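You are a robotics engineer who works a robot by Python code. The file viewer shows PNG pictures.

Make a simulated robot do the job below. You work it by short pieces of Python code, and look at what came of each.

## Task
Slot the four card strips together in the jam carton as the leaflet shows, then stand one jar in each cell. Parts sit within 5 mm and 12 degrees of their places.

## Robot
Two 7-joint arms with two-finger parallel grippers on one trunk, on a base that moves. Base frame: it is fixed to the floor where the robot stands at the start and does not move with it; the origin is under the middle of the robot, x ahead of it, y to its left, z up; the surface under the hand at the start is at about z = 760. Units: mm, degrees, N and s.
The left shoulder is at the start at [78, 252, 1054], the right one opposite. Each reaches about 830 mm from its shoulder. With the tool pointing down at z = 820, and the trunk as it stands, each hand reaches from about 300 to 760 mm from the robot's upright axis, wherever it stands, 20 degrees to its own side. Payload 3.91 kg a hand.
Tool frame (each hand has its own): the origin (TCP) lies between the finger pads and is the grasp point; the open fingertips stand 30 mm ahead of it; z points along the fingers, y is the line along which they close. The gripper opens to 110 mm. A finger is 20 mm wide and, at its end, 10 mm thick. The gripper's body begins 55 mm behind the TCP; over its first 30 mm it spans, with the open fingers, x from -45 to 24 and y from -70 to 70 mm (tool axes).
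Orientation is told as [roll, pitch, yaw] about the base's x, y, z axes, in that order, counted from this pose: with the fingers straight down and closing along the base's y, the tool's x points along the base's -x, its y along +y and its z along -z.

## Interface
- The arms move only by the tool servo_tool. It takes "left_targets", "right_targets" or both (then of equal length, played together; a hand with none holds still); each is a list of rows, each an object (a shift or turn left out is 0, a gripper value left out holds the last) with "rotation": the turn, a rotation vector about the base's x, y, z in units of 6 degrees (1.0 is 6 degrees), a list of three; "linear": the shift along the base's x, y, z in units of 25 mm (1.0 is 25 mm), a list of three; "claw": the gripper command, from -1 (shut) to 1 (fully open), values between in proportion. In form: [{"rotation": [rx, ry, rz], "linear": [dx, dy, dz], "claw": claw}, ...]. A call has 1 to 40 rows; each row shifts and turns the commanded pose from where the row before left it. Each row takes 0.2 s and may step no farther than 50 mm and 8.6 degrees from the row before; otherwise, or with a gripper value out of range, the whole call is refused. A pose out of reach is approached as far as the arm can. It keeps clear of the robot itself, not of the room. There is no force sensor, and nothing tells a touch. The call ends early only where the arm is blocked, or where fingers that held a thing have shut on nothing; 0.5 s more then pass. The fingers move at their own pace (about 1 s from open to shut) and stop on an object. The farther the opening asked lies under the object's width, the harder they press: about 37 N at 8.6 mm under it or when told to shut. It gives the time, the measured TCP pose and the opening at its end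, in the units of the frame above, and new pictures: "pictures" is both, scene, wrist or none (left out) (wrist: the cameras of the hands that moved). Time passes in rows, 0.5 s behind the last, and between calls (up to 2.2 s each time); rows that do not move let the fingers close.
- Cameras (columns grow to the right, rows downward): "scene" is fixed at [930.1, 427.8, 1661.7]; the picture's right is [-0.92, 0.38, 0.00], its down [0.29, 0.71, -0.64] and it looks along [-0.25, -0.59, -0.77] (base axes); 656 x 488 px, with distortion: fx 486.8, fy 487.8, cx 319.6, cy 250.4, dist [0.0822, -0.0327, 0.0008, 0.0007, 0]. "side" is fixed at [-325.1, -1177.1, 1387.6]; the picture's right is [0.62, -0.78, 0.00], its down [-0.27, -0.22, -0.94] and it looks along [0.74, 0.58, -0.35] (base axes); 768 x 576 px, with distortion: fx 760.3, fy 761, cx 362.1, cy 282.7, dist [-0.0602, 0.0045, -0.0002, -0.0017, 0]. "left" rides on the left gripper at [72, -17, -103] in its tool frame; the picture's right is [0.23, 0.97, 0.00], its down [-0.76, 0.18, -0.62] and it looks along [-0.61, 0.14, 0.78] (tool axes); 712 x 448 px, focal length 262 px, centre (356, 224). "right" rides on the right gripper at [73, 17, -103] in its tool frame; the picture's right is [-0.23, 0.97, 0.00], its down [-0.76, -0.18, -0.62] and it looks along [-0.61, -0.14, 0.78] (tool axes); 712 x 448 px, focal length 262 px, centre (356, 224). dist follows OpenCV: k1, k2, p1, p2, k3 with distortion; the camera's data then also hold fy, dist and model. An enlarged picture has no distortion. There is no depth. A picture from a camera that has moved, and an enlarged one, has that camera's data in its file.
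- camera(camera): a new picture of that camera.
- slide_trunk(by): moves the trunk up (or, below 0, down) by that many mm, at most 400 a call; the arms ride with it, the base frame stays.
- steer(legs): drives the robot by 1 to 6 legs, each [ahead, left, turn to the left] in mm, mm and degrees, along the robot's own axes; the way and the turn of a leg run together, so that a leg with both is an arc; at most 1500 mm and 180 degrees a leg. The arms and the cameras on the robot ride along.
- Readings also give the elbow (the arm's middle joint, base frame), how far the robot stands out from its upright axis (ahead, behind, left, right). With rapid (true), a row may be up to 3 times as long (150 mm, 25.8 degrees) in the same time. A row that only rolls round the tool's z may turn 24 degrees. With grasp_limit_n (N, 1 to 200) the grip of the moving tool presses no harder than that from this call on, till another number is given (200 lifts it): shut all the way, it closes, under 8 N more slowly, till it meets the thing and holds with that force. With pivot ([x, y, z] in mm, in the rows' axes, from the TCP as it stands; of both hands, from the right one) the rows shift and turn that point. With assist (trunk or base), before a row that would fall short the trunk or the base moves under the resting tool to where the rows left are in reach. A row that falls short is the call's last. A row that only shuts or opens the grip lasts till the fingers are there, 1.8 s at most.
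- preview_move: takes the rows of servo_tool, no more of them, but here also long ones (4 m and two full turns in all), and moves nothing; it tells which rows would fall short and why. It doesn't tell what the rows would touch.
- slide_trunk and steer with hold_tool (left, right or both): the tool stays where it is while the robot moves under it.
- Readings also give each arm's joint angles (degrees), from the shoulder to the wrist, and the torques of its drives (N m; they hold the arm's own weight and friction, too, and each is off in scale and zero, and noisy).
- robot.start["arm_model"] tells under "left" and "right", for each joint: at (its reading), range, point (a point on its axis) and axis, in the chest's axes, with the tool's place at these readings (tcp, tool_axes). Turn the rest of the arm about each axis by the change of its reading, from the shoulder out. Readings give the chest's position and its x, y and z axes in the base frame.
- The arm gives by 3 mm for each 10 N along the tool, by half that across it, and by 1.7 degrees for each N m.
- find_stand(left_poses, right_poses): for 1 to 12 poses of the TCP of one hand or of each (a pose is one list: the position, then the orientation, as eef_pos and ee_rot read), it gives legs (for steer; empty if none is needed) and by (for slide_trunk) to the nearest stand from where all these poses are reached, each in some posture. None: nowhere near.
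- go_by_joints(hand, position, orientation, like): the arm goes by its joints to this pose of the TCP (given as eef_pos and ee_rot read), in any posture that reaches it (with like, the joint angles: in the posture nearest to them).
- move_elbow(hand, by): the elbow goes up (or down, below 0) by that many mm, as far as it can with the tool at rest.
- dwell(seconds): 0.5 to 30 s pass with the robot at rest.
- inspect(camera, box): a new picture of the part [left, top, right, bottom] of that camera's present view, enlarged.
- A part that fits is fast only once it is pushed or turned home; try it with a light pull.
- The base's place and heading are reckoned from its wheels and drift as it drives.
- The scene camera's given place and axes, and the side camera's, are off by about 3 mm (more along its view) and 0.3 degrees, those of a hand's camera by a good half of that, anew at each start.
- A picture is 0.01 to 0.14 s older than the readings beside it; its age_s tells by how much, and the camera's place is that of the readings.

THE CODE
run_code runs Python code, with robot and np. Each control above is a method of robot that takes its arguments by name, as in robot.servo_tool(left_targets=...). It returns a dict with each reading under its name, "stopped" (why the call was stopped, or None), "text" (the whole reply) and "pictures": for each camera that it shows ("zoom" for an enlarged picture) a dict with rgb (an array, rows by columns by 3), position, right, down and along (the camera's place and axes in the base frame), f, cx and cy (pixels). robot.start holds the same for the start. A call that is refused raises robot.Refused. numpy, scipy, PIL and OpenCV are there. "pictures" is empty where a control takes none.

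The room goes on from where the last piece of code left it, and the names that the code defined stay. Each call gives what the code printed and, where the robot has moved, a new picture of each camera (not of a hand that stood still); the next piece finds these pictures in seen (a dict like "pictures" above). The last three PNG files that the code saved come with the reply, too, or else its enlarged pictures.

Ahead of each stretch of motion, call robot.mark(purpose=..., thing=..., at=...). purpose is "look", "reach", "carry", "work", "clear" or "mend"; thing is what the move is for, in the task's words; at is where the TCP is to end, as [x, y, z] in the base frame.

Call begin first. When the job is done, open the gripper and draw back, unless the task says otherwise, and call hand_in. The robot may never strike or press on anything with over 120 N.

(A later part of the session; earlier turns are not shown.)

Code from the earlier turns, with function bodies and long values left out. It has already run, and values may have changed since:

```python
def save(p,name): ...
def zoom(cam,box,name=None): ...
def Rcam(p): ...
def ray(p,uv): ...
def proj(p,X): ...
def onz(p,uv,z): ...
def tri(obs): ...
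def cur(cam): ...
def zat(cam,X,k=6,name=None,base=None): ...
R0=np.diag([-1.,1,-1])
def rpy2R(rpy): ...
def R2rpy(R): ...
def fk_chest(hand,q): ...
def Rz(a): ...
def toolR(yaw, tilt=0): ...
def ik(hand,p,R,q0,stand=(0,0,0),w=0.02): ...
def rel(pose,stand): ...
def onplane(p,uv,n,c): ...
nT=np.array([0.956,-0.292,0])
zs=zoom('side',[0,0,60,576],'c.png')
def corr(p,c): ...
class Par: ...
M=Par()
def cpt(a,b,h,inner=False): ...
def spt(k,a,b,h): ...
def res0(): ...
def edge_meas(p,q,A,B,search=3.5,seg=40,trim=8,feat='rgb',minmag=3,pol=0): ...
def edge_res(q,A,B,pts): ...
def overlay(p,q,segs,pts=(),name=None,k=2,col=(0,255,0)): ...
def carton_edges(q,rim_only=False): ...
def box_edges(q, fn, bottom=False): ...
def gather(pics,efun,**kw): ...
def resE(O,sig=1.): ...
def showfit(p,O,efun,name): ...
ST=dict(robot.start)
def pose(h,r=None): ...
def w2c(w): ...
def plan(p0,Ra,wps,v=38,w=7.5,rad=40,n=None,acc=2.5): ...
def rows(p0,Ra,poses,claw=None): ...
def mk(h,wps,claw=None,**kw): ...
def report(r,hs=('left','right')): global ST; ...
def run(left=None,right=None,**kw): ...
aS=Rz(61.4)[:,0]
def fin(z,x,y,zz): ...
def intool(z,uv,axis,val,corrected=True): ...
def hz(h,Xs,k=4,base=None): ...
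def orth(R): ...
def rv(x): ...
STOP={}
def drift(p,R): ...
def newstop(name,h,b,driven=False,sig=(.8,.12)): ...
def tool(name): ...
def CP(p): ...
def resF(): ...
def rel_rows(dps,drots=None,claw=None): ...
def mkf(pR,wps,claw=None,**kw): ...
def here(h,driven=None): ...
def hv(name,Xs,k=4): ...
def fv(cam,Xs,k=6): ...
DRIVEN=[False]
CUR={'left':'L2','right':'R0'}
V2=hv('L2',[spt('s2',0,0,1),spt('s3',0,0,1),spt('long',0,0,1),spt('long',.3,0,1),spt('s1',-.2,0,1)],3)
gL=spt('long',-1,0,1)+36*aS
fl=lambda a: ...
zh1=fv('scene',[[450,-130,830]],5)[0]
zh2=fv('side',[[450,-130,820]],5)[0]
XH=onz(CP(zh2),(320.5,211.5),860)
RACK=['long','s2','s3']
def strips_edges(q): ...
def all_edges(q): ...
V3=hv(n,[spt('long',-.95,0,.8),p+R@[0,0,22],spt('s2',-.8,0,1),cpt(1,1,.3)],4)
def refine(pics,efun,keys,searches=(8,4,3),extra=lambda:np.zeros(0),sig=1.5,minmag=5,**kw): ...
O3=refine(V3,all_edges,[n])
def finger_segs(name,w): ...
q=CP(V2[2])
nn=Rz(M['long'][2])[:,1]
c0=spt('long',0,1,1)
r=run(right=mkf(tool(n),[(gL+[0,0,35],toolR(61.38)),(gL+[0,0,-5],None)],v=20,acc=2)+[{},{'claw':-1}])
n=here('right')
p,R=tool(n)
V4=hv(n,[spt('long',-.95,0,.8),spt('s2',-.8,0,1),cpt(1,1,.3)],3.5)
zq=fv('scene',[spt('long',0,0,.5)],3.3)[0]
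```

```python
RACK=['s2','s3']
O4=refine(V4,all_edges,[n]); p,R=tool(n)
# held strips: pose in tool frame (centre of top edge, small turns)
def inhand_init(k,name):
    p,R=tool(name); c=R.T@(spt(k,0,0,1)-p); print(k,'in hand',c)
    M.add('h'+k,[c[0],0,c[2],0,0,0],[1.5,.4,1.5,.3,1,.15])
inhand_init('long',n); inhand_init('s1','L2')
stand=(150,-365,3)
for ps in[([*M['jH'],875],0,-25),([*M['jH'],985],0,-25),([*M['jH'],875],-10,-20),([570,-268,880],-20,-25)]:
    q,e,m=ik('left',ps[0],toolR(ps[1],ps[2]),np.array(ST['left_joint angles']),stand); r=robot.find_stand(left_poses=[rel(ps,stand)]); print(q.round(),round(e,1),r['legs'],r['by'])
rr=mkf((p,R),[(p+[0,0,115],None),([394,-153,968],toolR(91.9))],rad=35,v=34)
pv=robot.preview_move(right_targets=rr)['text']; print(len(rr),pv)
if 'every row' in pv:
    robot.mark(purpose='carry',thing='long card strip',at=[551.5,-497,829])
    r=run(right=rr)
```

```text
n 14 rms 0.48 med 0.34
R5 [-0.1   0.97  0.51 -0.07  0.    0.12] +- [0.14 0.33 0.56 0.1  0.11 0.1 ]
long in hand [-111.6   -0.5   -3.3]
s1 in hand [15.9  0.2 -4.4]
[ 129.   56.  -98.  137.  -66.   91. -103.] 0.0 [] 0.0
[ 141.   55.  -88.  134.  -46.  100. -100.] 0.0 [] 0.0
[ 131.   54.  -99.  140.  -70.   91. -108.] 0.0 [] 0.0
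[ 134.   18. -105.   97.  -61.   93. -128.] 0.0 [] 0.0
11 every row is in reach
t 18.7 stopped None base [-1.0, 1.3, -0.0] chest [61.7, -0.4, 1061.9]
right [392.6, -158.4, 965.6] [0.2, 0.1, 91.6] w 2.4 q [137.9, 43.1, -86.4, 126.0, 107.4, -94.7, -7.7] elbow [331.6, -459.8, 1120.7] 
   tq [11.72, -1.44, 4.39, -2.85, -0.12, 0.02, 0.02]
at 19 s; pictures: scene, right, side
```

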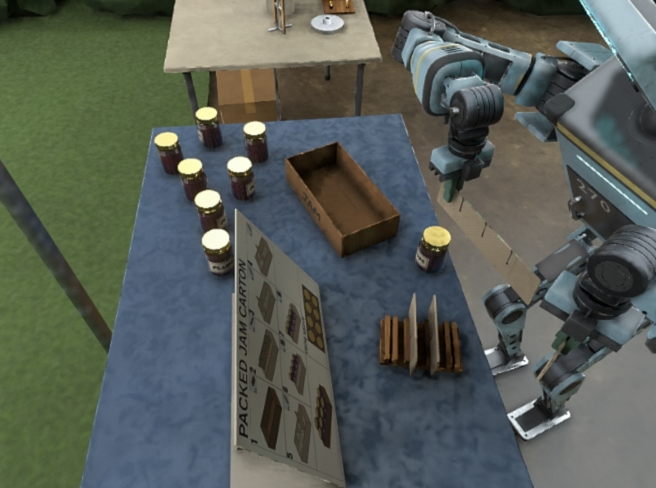

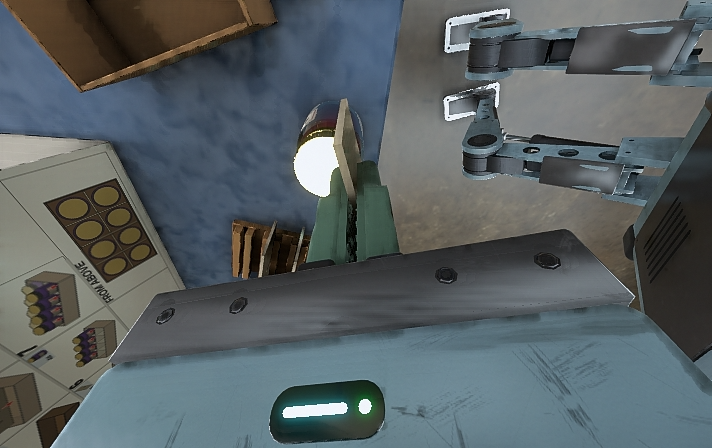

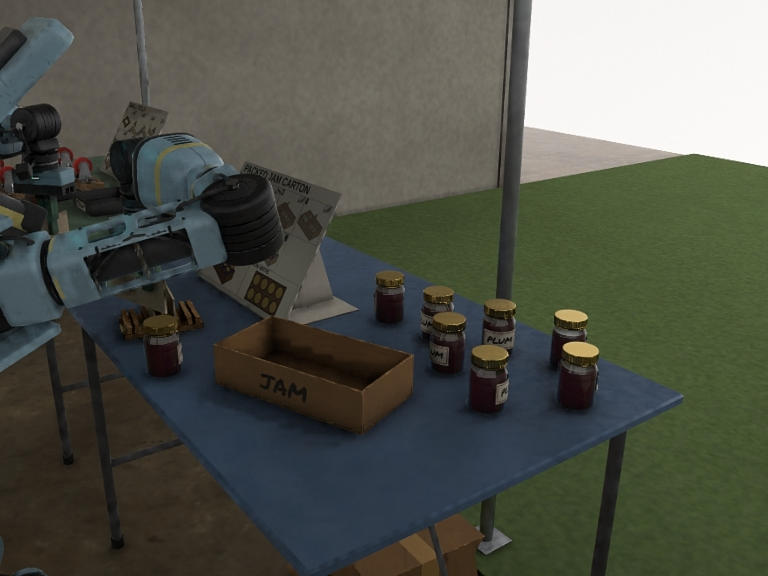

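```python
nR=here('right'); nL=here('left'); print(tool(nR)[0],tool(nL)[0])
bR=STOP[nR]['b']
o,d1=ray(zs,(32,338));_,d2=ray(zs,(0,442)); nn=np.cross(d1,d2)
for uv in[(711,109),(660,195),(632,240)]: print('torso edge',onplane(bR,uv,nn,nn@o))
PITCH=75.4
def hframe(k,name):
    """held strip: origin at centre of top edge, axes a (along), b (normal), up"""
    p,R=tool(name); h=M['h'+k]; Rr=R@rv(h[3:]); return p+Rr@h[:3],Rr@R0
def strip_outline(long):
    L=M['sdim'][0 if long else 1]/2; H=M['sdim'][2]
    if long:
        o=[(-L,-H),(-L,0)]
        for c in(-PITCH,0,PITCH): o+=[(c-5.37,0),(c-2.36,-6),(c-2.36,-35),(c+2.36,-35),(c+2.36,-6),(c+5.37,0)]
        return np.array(o+[(L,0),(L,-H)])
    return np.array([(-L,-H),(-L,0),(L,0),(L,-H),(5.37,-H),(2.36,6-H),(2.36,35-H),(-2.36,35-H),(-2.36,6-H),(-5.37,-H)])
def strip_edges(q,frame,long,toponly=False):
    o=strip_outline(long); c,R=frame(); v=R.T@(q['position']-c); t=M['th'][0]/2; sg=np.sign(v[1]); E=[]; N=len(o); vis=[]
    def mk_(A,B):
        A=np.array(A,float);B=np.array(B,float)
        def e():
            c,R=frame(); return c+R@A,c+R@B
        return e
    for i in range(N):
        A,B=o[i],o[(i+1)%N]; d=B-A; nrm=np.array([-d[1],d[0]]); f=(v[[0,2]]-A)@nrm>0; vis.append(f)
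        top=A[1]==0 and B[1]==0
        if toponly and not top: continue
        if abs(abs(d[1])-29)<1 : continue
        E.append(mk_([A[0],sg*t,A[1]],[B[0],sg*t,B[1]]))
        if f: E.append(mk_([A[0],-sg*t,A[1]],[B[0],-sg*t,B[1]]))
    for i in range(N):
        if (vis[i] or vis[i-1]) and (o[i][1]==0 or (not toponly and o[i][1]<-69)): E.append(mk_([o[i][0],-t,o[i][1]],[o[i][0],t,o[i][1]]))
    return E
def cached(fn,keys):
    st_={}
    def g():
        k=b''.join(M[x].tobytes() for x in keys)
        if st_.get('k')!=k: st_['k']=k; st_['v']=fn()
        return st_['v']
    return g
def HF(k,name): return cached(lambda:hframe(k,name),['h'+k,name,'drift'])
FL=HF('long',nR); c,Rl=FL()
V5=fv('scene',[c+Rl@[a,0,-35] for a in(-100,0,100)])+hv(nR,[c+Rl@[-140,0,-20]],3.5)
V5c=hv(nR,[cpt(1,1,.5),cpt(-1,1,.5),spt('s2',0,0,1)],3.5)
refine(V5c,all_edges,[nR]); O5c=gather(V5c,all_edges,search=3,minmag=5)
ef=lambda q:strip_edges(q,FL,True)
O5=refine(V5,ef,['hlong',nR],extra=lambda:resE(O5c,1.5),searches=(6,3,2.5),trim=4)
showfit(V5[1],O5,ef,'a.png');showfit(V5[3],O5,ef,'b.png')
```

```text
[ 392.8 -155.2  965.3] [430.  213.8 985.7]
torso edge [ 65.2 -94.7 811. ]
torso edge [123.7 -41.7 859.8]
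torso edge [154.6 -12.9 884.6]
n 65 rms 1.33 med 1.06
R6 [ 0.95  1.29  0.26  0.2  -0.09 -0.24] +- [0.34 0.21 0.45 0.07 0.1  0.05]
n 111 rms 0.53 med 0.17
hlong [-111.96    0.26   -5.75    0.09   -0.1    -0.05] +- [0.22 0.08 0.42 0.08 0.14 0.08]
R6 [ 1.27  1.28  0.3   0.23 -0.03 -0.2 ] +- [0.26 0.19 0.38 0.06 0.08 0.04]
at 19 s; pictures: a.png, b.png
```

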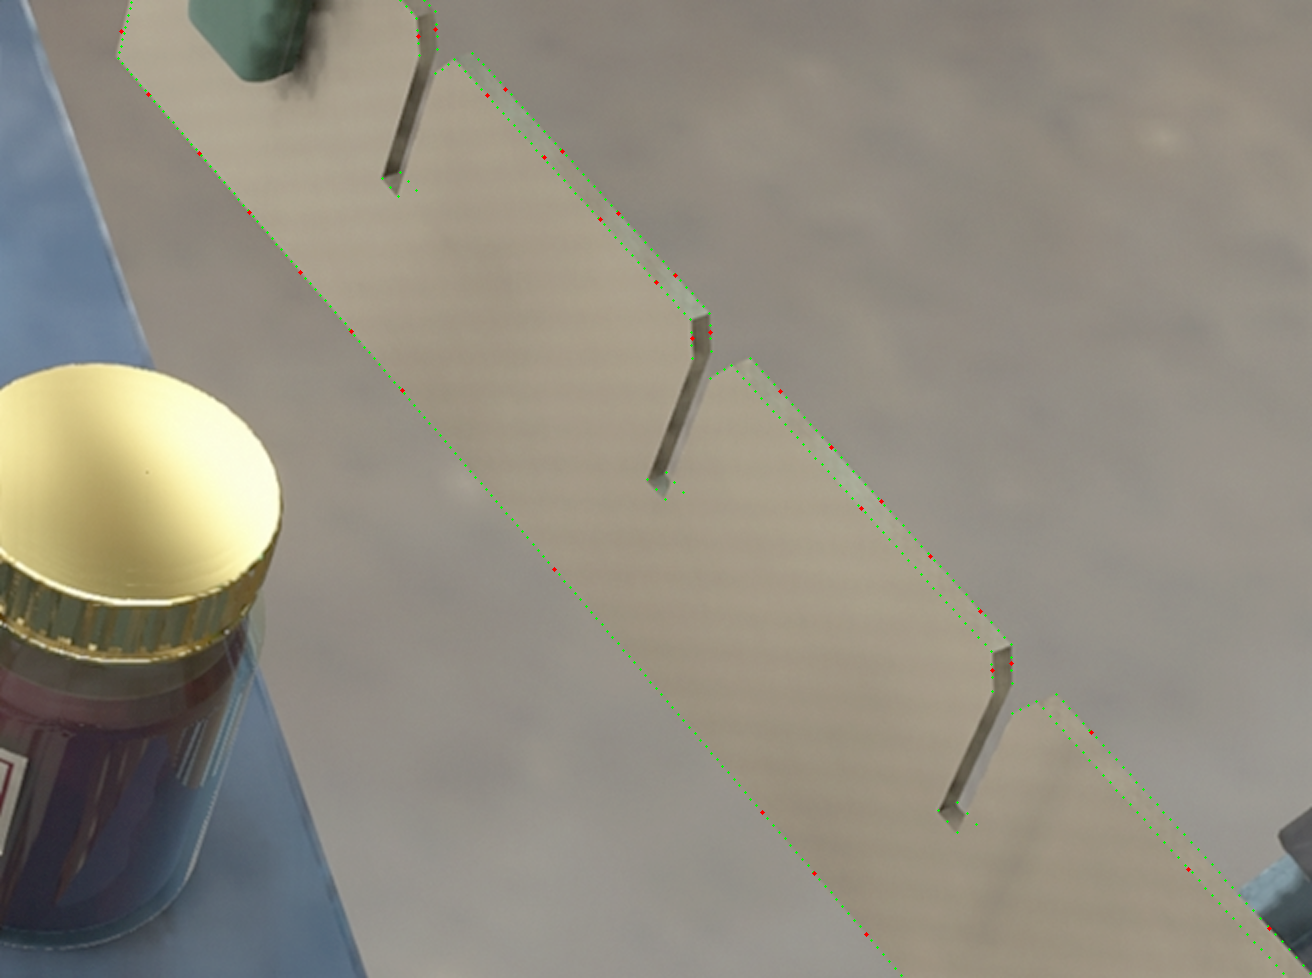

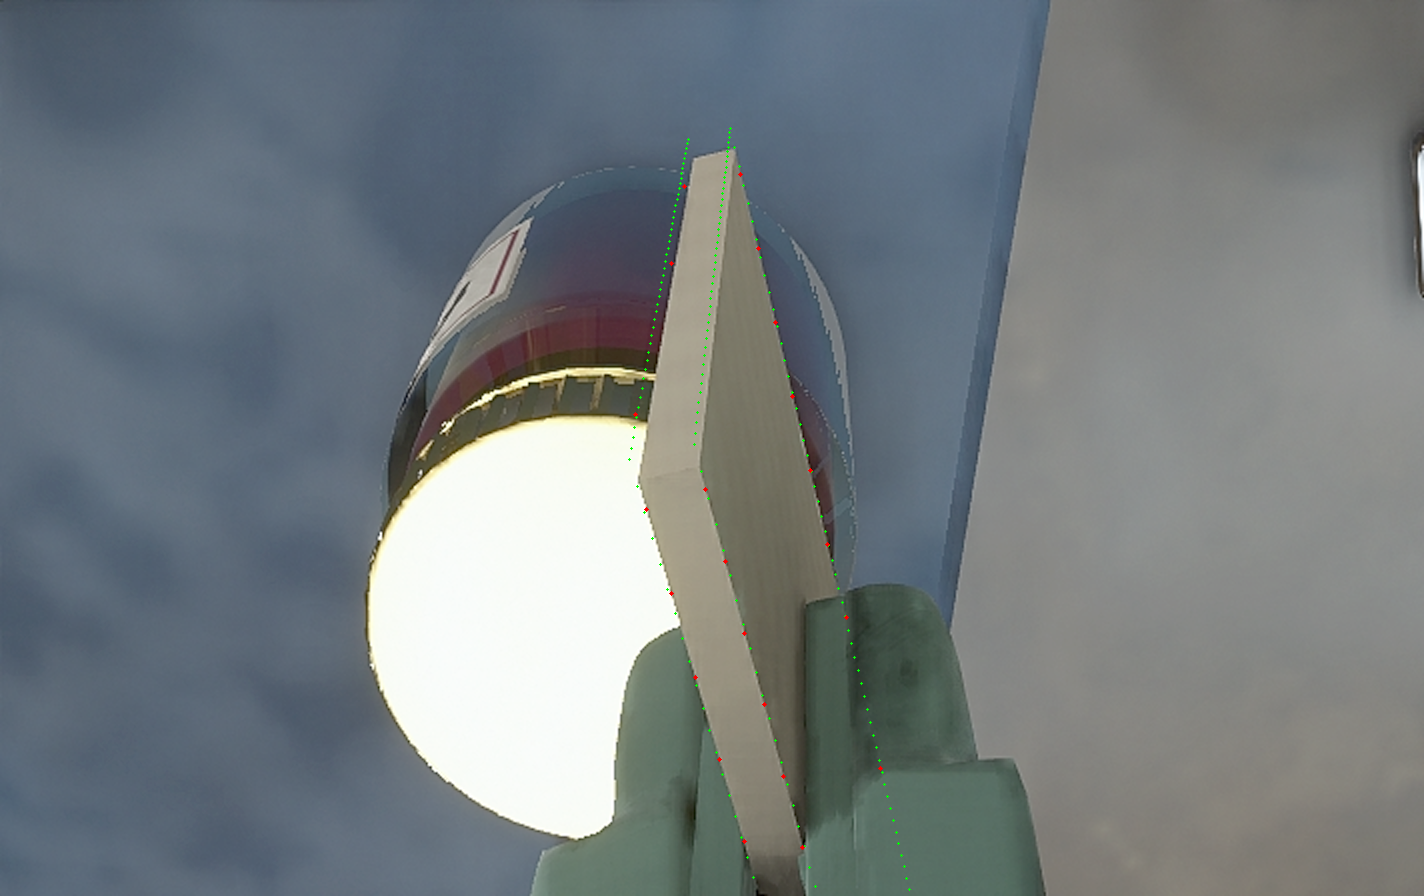

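```python
robot.mark(purpose='carry',thing='long card strip',at=[551.5,-497,829])
r=robot.steer(legs=[[146,-362,3]]); report(r); DRIVEN[0]=True
nR0=nR; nR=here('right'); nL=here('left'); print(tool(nR)[0],R2rpy(tool(nR)[1]),tool(nL)[0],R2rpy(tool(nL)[1]))
```

```text
t 26.4 stopped stopped in leg 1: the robot was blocked (the scanner: something stands in the base's way); the commanded pose is now the measured one base [154.9, -353.8, 3.6] chest [216.9, -347.0, 1063.5]
left [570.4, -111.7, 986.2] [-0.1, 0.3, 28.5] w 2.4 q [139.2, 50.6, -86.2, 119.3, -72.5, 98.9, -84.5] elbow [428.0, 156.6, 1121.3] 
   tq [13.92, -1.63, 7.64, -2.95, -0.1, -0.09, -0.22]
right [554.3, -483.9, 964.2] [0.4, 0.0, 95.0] w 2.4 q [137.9, 43.1, -86.4, 125.9, 107.4, -94.7, -7.7] elbow [515.5, -787.9, 1122.4] 
   tq [12.01, -1.12, 4.55, -2.43, -0.03, -0.03, -0.03]
[ 556.  -482.8  966.1] [ 0.3  0.1 95. ] [ 571.8 -110.5  986.8] [ 0.   0.4 28.7]
at 26 s; pictures: scene, right, left, side
```

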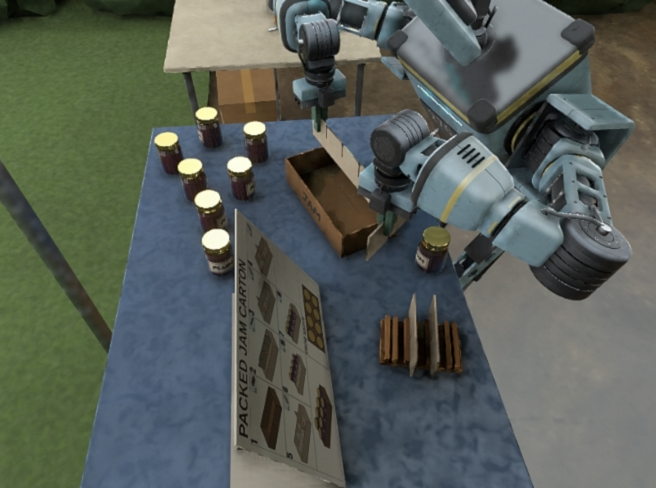

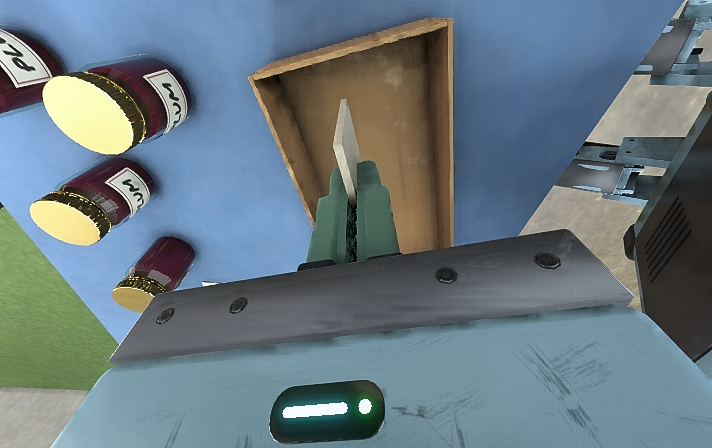

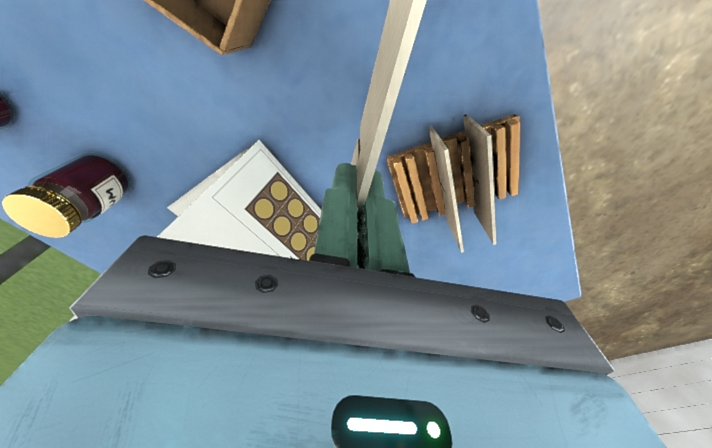

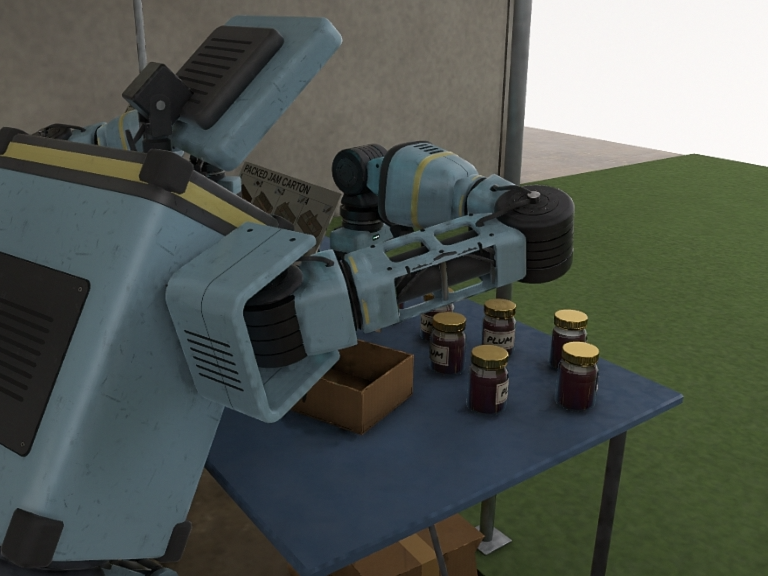

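```python
print(r['text'])
bR=dict(STOP[nR]['b'],cam='right',stop=nR); bL=dict(STOP[nL]['b'],cam='left',stop=nL)
M.add('drift',np.zeros(3),[20,20,2])
PO=[(bR,(248,75),lambda:cpt(1,-1,1)),(bR,(453,18),lambda:cpt(-1,-1,1)),(bL,(222,53),lambda:cpt(1,1,1)),(bL,(462,251),lambda:spt('s3',1,0,1)),(bL,(494,243),lambda:spt('s2',1,0,1))]
def resP(PO,sig=1.): return np.concatenate([proj(CP(p),f())-np.array(uv)-.5 for p,uv,f in PO])/sig
M.fit(['drift'],lambda:resP(PO)); M.show(['drift']); print(resP(PO))
V6=hv(nR,[cpt(1,-1,.6),cpt(-1,-1,.6),cpt(1,-.3,1),cpt(-1,0,1)],3.5)+hv(nL,[cpt(1,1,.5),spt('s2',0,0,1)],3.5)
V6f=fv('scene',[cpt(.7,.8,.6),cpt(.7,-.8,.6),cpt(-.5,-.8,.6)])+fv('side',[cpt(0,-1,.5)])
O6f=gather(V6f,carton_edges,search=3,minmag=5); print('carton in fixed cams',np.median(np.abs(resE(O6f))))
O6=refine(V6,all_edges,['drift',nR,nL])
print(tool(nR)[0],R2rpy(tool(nR)[1]),tool(nL)[0],R2rpy(tool(nL)[1]))
zt1=zoom('side',[120,380,340,576],'a.png'); zt2=zoom('right',[500,0,712,270],'b.png'); zt2.update(cam='right',stop=nR); zt1['cam']='side'
showfit(V6[1],O6,all_edges,'c.png')
```

```text
t: 26.4
left_eef_pos: [570.4, -111.7, 986.2]
left_ee_rot: [-0.1, 0.3, 28.5]
left_gripper_width: 2.4
left_joint angles: [139.2, 50.6, -86.2, 119.3, -72.5, 98.9, -84.5]
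left_joint torques: [13.92, -1.63, 7.64, -2.95, -0.1, -0.09, -0.22]
left_elbow: [428.0, 156.6, 1121.3]
right_eef_pos: [554.3, -483.9, 964.2]
right_ee_rot: [0.4, 0.0, 95.0]
right_gripper_width: 2.4
right_joint angles: [137.9, 43.1, -86.4, 125.9, 107.4, -94.7, -7.7]
right_joint torques: [12.01, -1.12, 4.55, -2.43, -0.03, -0.03, -0.03]
right_elbow: [515.5, -787.9, 1122.4]
trunk travel left (down, up): [-314.0, 200.0]
robot x, y, heading: [154.9, -353.8, 3.6]
stands out: [479.0, 313.0, 556.0, 522.0]
chest position: [216.9, -347.0, 1063.5]
chest axes: [[0.8384, 0.0507, -0.5427], [-0.0604, 0.9982, 0.0], [0.5417, 0.0328, 0.8399]]
stopped in leg 1: the robot was blocked (the scanner: something stands in the base's way); the commanded pose is now the measured one
drift [-0.44 -0.35 -0.31] +- [0.45 0.39 0.09]
[-0.3  0.3  0.7 -0.8 -0.3  0.7  0.3  0.5  0.6  0.6]
carton in fixed cams 0.6015585772695147
n 197 rms 1.31 med 0.93
drift [-1.36 -0.81 -0.35] +- [0.62 0.6  0.08]
R8 [ 0.18 -0.12  0.65  0.06 -0.01  0.01] +- [0.65 0.6  0.17 0.06 0.12 0.08]
L9 [-0.18  0.12  0.29  0.01 -0.03 -0.04] +- [0.65 0.6  0.3  0.09 0.11 0.08]
[ 554.2 -483.9  966.7] [ 0.3  0.1 94.7] [ 571.9 -111.4  987.1] [ 0.   0.3 28.3]
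at 26 s; pictures: a.png, b.png, c.png
```

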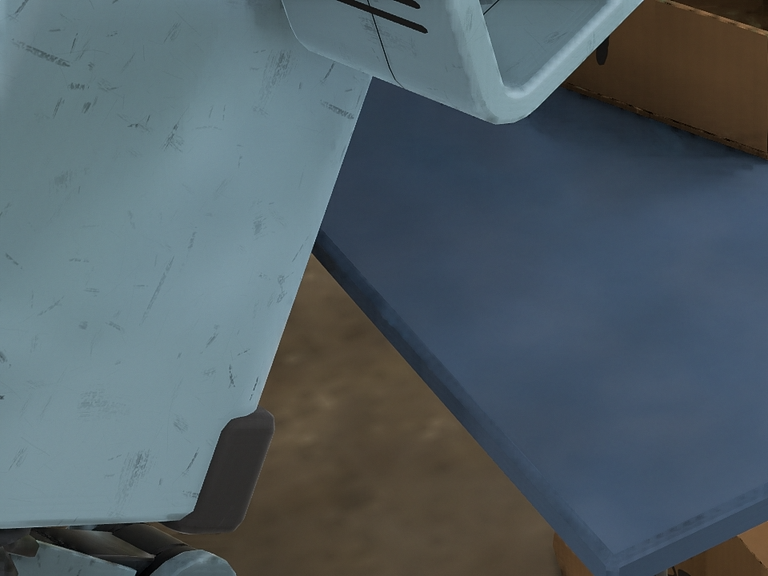

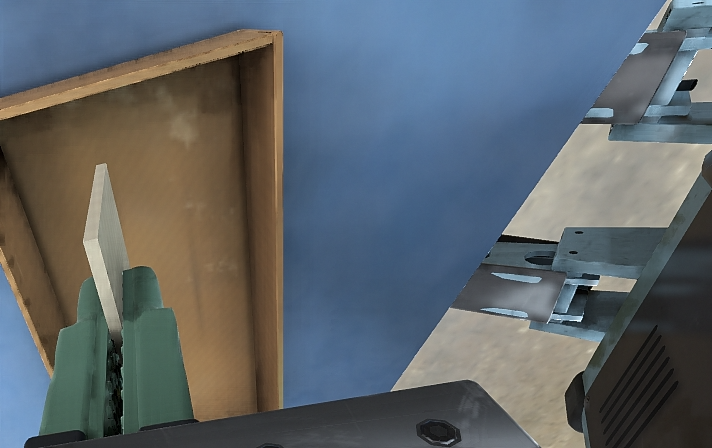

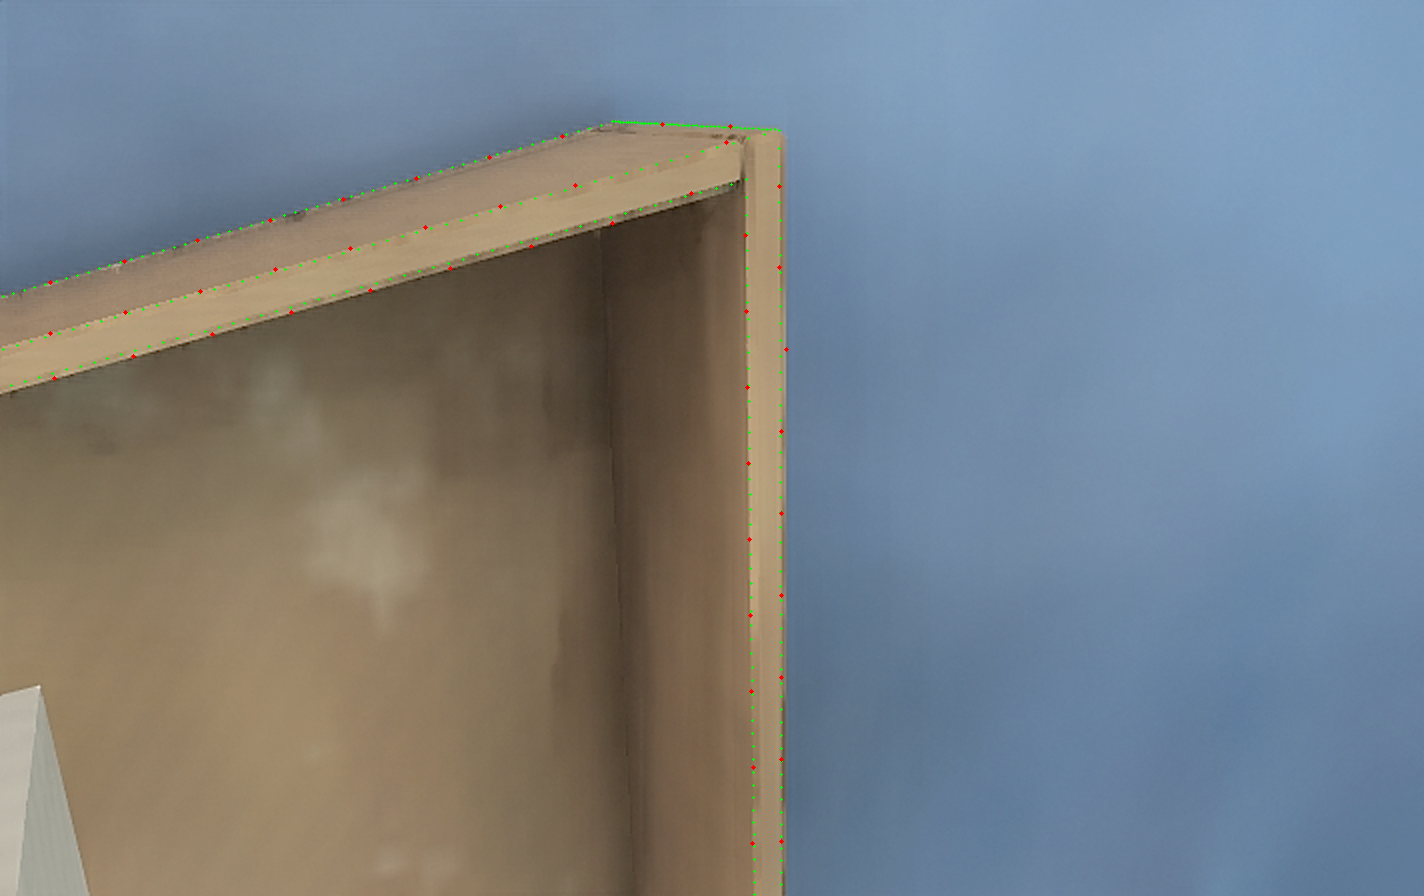

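```python
X,e=tri([(CP(zt1),(268,412)),(CP(zt2),(706,156))]); print('bumper',X,e,'n',X@nT-382)
HL=M['sdim'][0]/2
def endpts(z,name,uvs):
    F=HF('long',name); t=M['th'][0]/2; out=[]
    for uv,(b,h) in zip(uvs,[(-1,0),(1,0),(-1,1),(1,1)]):
        out.append((z,np.array(uv)/2-.5,lambda b=b,h=h:F()[0]+F()[1]@[-HL,b*t,-h*M['sdim'][2]]))
    return out
PE=endpts(V5[3],nR0,[(640,482),(701,467),(694,158),(735,149)])
O5=refine(V5,ef,['hlong',nR0],extra=lambda:np.r_[resE(O5c,3),resP(PE,.7)],searches=(2.5,3,2.5),trim=4); print(resP(PE))
def cframe():
    x,y,yaw=M['carton']; return np.array([x,y,M['table'][0]+M['cdim'][2]]),Rz(yaw)
def tool_for(k,ctop,Rs):
    h=M['h'+k]; Rr=Rs@R0.T; return ctop-Rr@h[:3],Rr@rv(h[3:]).T
cc,Rc=cframe(); SH=M['sdim'][2]
pT,RT=tool_for('long',cc+[0,0,SH+8],Rc@Rz(90)); print(pT,R2rpy(RT))
pW,RW=tool_for('s1',cc+Rc@[0,188,SH+40],Rc); print(pW,R2rpy(RW))
def undrift(rws):
    Rd=Rz(-M['drift'][2])
    for x in rws:
        for k in('linear','rotation'):
            if k in x: x[k]=fl(Rd@np.array(x[k]))
    return rws
def mv(h,wps,claw=None,**kw): return undrift(mkf(tool(CUR[h]),wps,claw,**kw))
rr=mv('right',[(pT,RT)],n=6); rl=mv('left',[(pW,RW)],n=6)
pv=robot.preview_move(left_targets=rl,right_targets=rr)['text']; print(pv)
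if 'every row' in pv:
    r=run(left=rl,right=rr); nR=here('right'); nL=here('left'); print(tool(nR)[0],R2rpy(tool(nR)[1]),tool(nL)[0],R2rpy(tool(nL)[1]))
```

```text
bumper [ 186.2 -454.4  750.3] [24.4 24.4] n -71.28374665527969
n 114 rms 0.57 med 0.23
hlong [-113.06    0.25   -6.53    0.15   -0.33    0.22] +- [0.15 0.08 0.43 0.06 0.08 0.06]
R6 [ 1.85  0.97  0.19  0.24  0.08 -0.09] +- [0.25 0.23 0.41 0.08 0.08 0.06]
[-1.7 -0.1  0.4  0.1 -0.4 -0.1  0.2 -0.8]
[ 551.8 -497.2  907.2] [ 0.2  0.3 95.1]
[ 541.9 -195.9  941.3] [0.  0.  4.9]
every row is in reach
t 28.0 stopped None base [154.9, -353.8, 3.6] chest [216.9, -347.1, 1063.3]
left [541.3, -196.3, 942.6] [-0.1, 0.0, 5.2] w 2.4 q [134.4, 38.7, -87.0, 125.3, -76.8, 92.9, -91.2] elbow [477.3, 108.1, 1110.3] 
   tq [14.57, 0.12, 7.77, -2.57, -0.02, -0.16, -0.22]
right [553.5, -497.3, 906.3] [0.3, 0.1, 95.6] w 2.4 q [131.2, 46.3, -90.2, 130.1, 98.5, -90.9, -8.2] elbow [509.8, -803.0, 1086.9] 
   tq [12.15, -0.61, 4.62, -1.36, 0.04, -0.06, -0.04]
[ 552.1 -496.6  906.8] [ 0.4  0.1 95. ] [ 542.1 -196.9  941.5] [-0.1 -0.1  4.7]
at 28 s; pictures: scene, right, left, side
```

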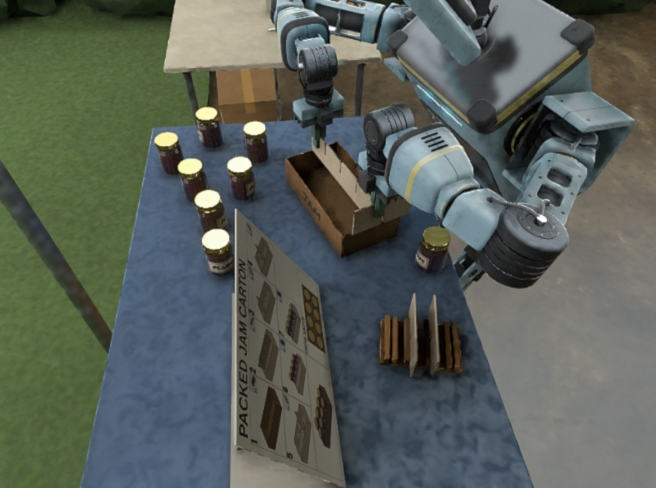

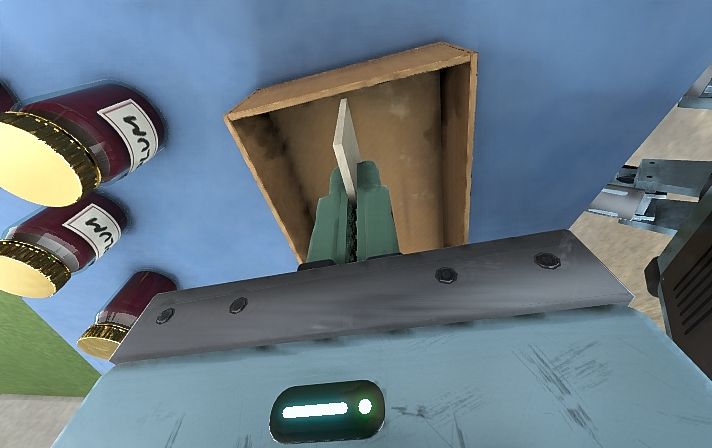

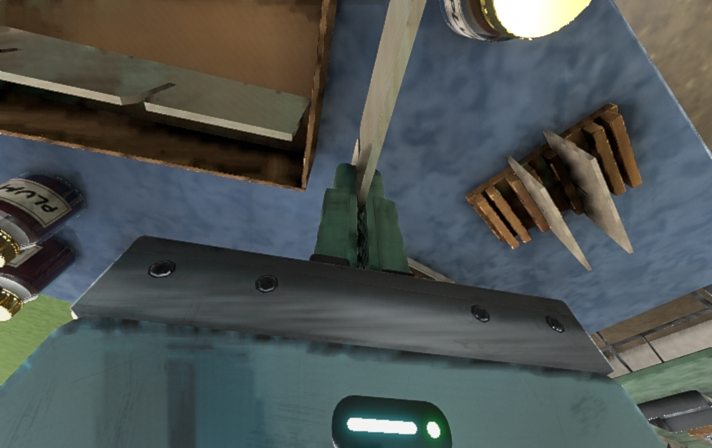

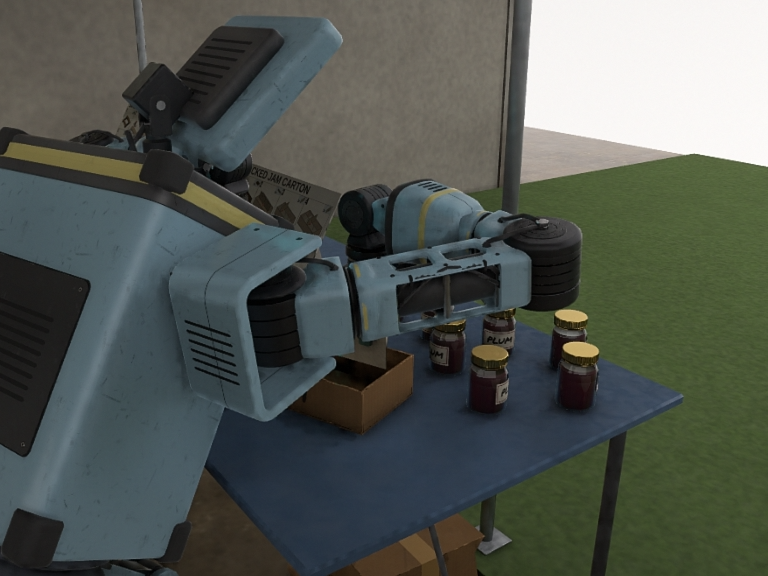

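```python
FL=HF('long',nR); c,Rl=FL(); FS=HF('s1',nL); c1,Rs=FS()
V7=hv(nR,[c+Rl@[-140,0,-40]],3.5)+hv(nL,[c+Rl@[135,0,-40],c+Rl@[75,0,-30],c+Rl@[0,0,-30]],3.5)+fv('scene',[c+Rl@[a,0,-45] for a in(-100,30)])+fv('side',[c+Rl@[-140,0,-70]])
V7c=hv(nR,[cpt(1,-1,.8),cpt(-1,-1,.8),cpt(1,-.4,1),cpt(-1,-.3,1)],3.5)+hv(nL,[cpt(1,.9,1),cpt(1,.2,1),cpt(-.5,1,1)],3.5)+fv('scene',[cpt(.7,.8,.6)])
V7r=hv(nL,[spt('s2',0,0,1)],3.5)
V7s=fv('scene',[c1+Rs@[0,0,-35]])+hv(nL,[c1+Rs@[-10,0,-20],c1+Rs@[-40,0,-20]],3.5)
PE=endpts(V5[3],nR0,[(640,482),(701,467),(694,158),(735,149)])
O7c=refine(V7+V7c+V7r,all_edges,[nR,nL],searches=(7,3))
ef=lambda q:strip_edges(q,FL,True)
O7=refine(V7,ef,['hlong',nR,nL],extra=lambda:np.r_[resE(O7c,2.5),resP(PE,1)],searches=(7,4,2.5),trim=4); print(resP(PE))
def incarton(F,pts):
    cc,Rc=cframe(); c,R=F(); 
    for x in pts: print(x,'->',np.round(Rc.T@(c+R@np.array(x,float)-cc),2).tolist())
print('inner half',M['cdim'][:2]/2-M['th'][1])
incarton(FL,[(a*149,0,h) for a in(-1,1) for h in(0,-70)])
both=lambda q:ef(q)+carton_edges(q)
showfit(V7[0],O7+O7c,both,'a.png');showfit(V7[1],O7+O7c,both,'b.png');showfit(V7[-1],O7+O7c,both,'c.png')
```

```text
n 544 rms 1.29 med 0.78
R10 [-0.34 -0.19  0.48 -0.01  0.03  0.13] +- [0.21 0.08 0.11 0.05 0.11 0.04]
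L11 [-0.82  0.39  0.38  0.13 -0.02  0.11] +- [0.24 0.12 0.23 0.05 0.1  0.03]
n 145 rms 1.12 med 0.68
hlong [-113.55    0.04   -5.06    0.09   -0.33    0.17] +- [0.09 0.06 0.24 0.07 0.07 0.05]
R10 [-0.03 -0.29  0.5   0.04  0.16  0.1 ] +- [0.14 0.1  0.16 0.06 0.08 0.05]
L11 [-1.94  0.74  0.55  0.02 -0.39  0.  ] +- [0.22 0.15 0.32 0.07 0.09 0.04]
[-1.6 -0.7 -0.  -0.3 -0.2  1.   0.1  0.3]
inner half [ 75.  150.4]
(-149, 0, 0) -> [0.61, -148.29, 76.27]
(-149, 0, -70) -> [0.04, -147.97, 6.28]
(149, 0, 0) -> [0.16, 149.71, 77.62]
(149, 0, -70) -> [-0.41, 150.02, 7.63]
at 28 s; pictures: a.png, b.png, c.png
```

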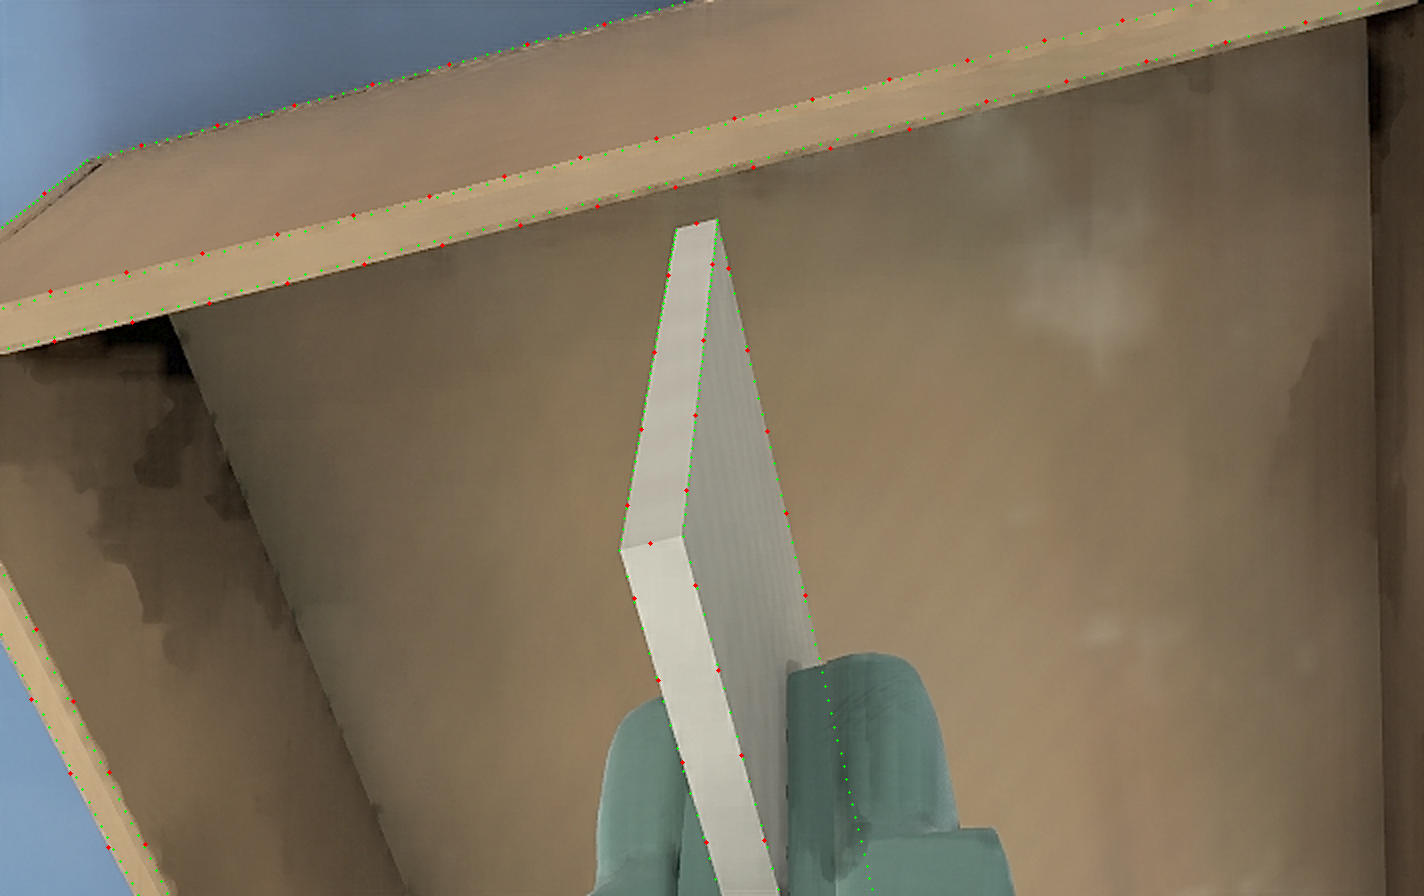

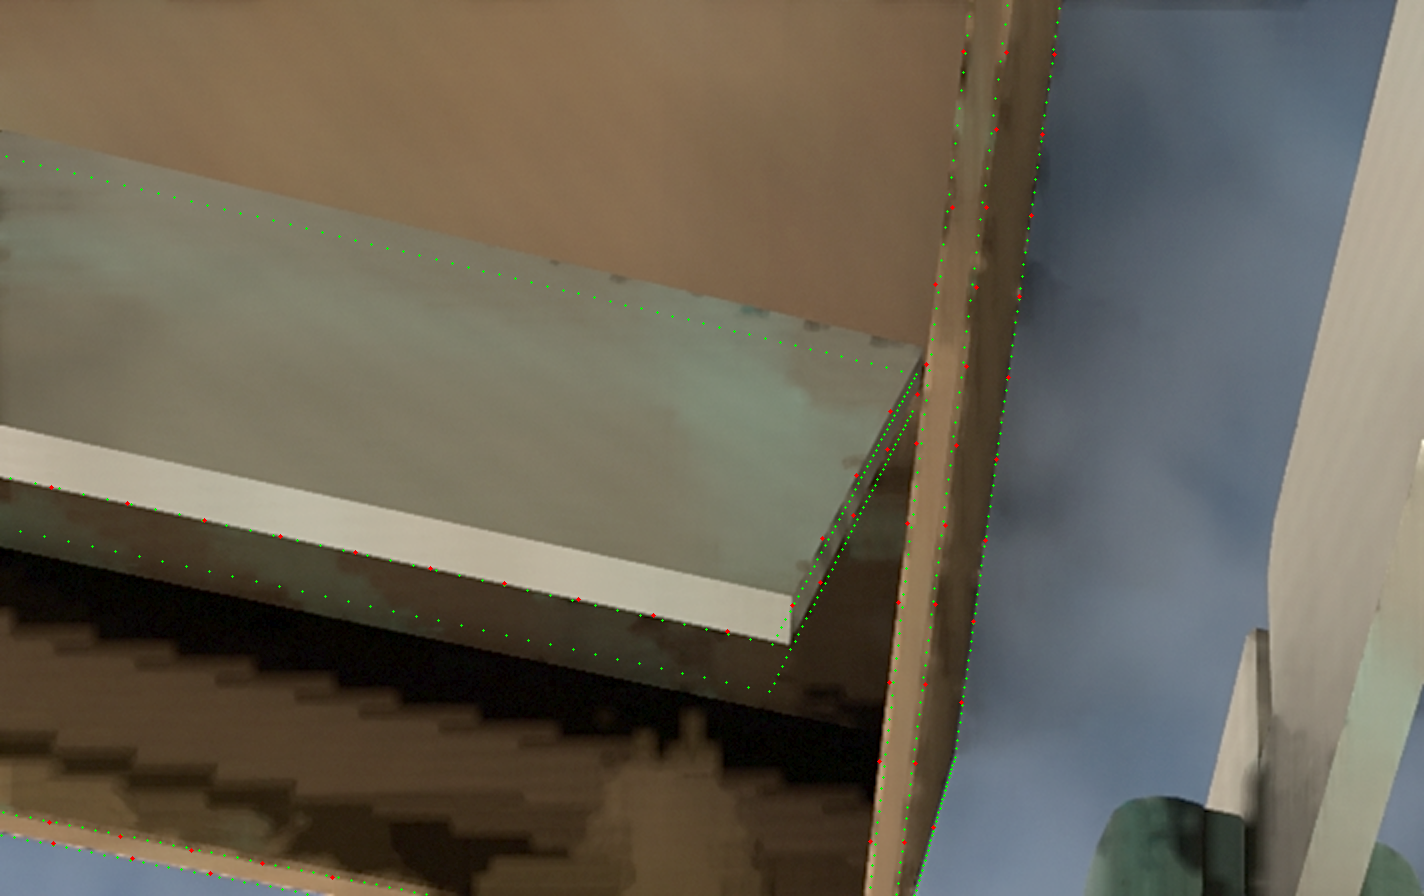

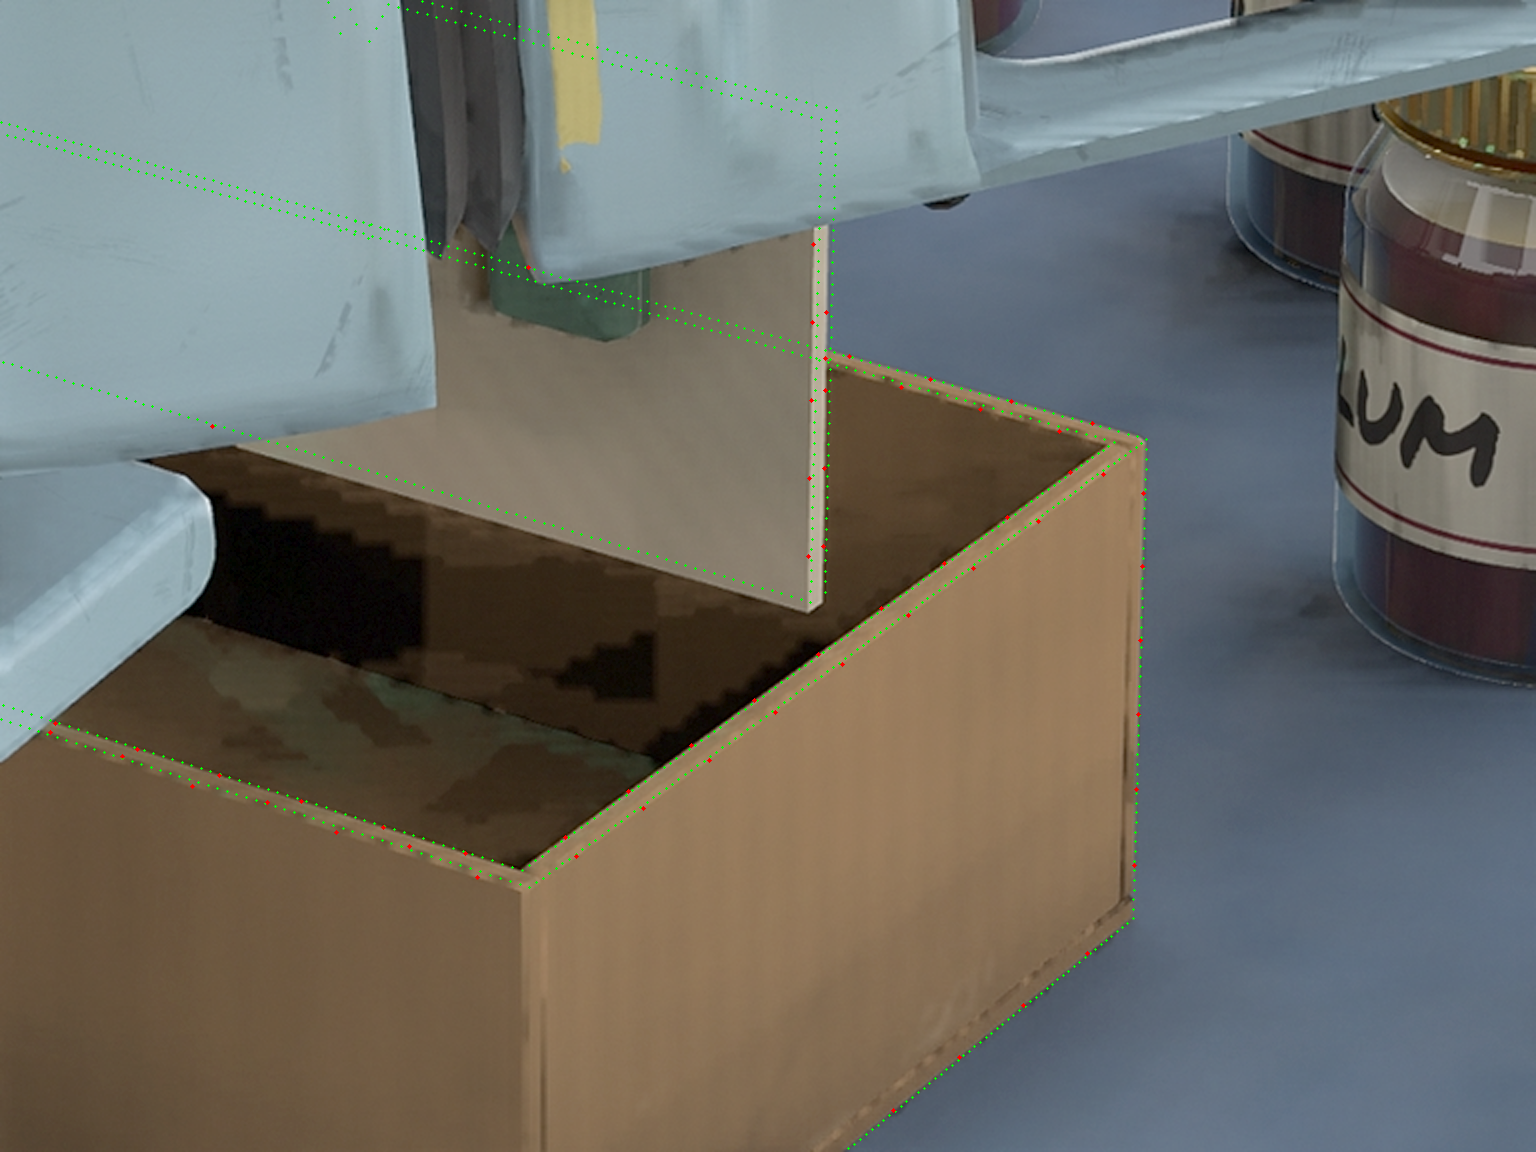

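```python
def sp(z,F,uv,a,b,h,k=2): return (z,np.array(uv)/k-.5,lambda:F()[0]+F()[1]@[a() if callable(a) else a,b*M['th'][0]/2,-h*M['sdim'][2]])
hl=lambda:M['sdim'][0]/2; mhl=lambda:-M['sdim'][0]/2
PE=[sp(V7[0],FL,(619,550),mhl,-1,0),sp(V7[0],FL,(682,535),mhl,1,0),sp(V7[0],FL,(676,228),mhl,-1,1),sp(V7[0],FL,(718,219),mhl,1,1),
    sp(V7[1],FL,(791,596),hl,1,0),sp(V7[1],FL,(790,646),hl,-1,0),sp(V7[1],FL,(922,347),hl,1,1),
    sp(V7[-1],FL,(808,613),mhl,1,1),sp(V7[-1],FL,(822,604),mhl,-1,1)]
M.add('hlong',[-113,0,-5,0,0,0],[2,.4,2,.4,2,.3])
M.fit(['hlong',nR,nL],lambda:np.r_[resE(O7c,2.5),resP(PE,.5)]); print(resP(PE))
O7c=gather(V7+V7c+V7r,all_edges,search=3,minmag=5)
O7=refine(V7,ef,['hlong',nR,nL],extra=lambda:np.r_[resE(O7c,2.5),resP(PE,1)],searches=(4,2.5),trim=4); print(resP(PE))
incarton(FL,[(a*149,0,h) for a in(-1,1) for h in(0,-70)])
showfit(V7[5],O7+O7c,both,'a.png');showfit(V7[1],O7+O7c,both,'b.png');showfit(V7[2],O7+O7c,both,'c.png')
```

```text
[-0.  -0.3  0.   0.   0.3  0.4 -0.1 -0.3  0.6  0.5 -0.6 -0.4  1.7 -0.   0.3  0.1  0.4 -0.5]
n 261 rms 0.38 med 0.14
hlong [-113.97   -0.01   -3.57   -0.02   -0.11   -0.12] +- [0.08 0.05 0.18 0.06 0.06 0.05]
R10 [-0.68 -0.27  0.37  0.05 -0.14  0.06] +- [0.11 0.09 0.16 0.05 0.06 0.05]
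L11 [-0.83  0.64  0.34  0.08 -0.    0.09] +- [0.15 0.11 0.18 0.05 0.07 0.02]
[ 0.1 -0.3  0.1 -0.   0.   0.6 -0.3 -0.2  0.6  0.2 -0.6 -0.6  1.6  0.3  0.1 -0.2  0.3 -0.8]
(-149, 0, 0) -> [0.15, -147.78, 74.8]
(-149, 0, -70) -> [-0.19, -147.75, 4.8]
(149, 0, 0) -> [-1.62, 150.22, 74.92]
(149, 0, -70) -> [-1.95, 150.25, 4.92]
at 28 s; pictures: a.png, b.png, c.png
```

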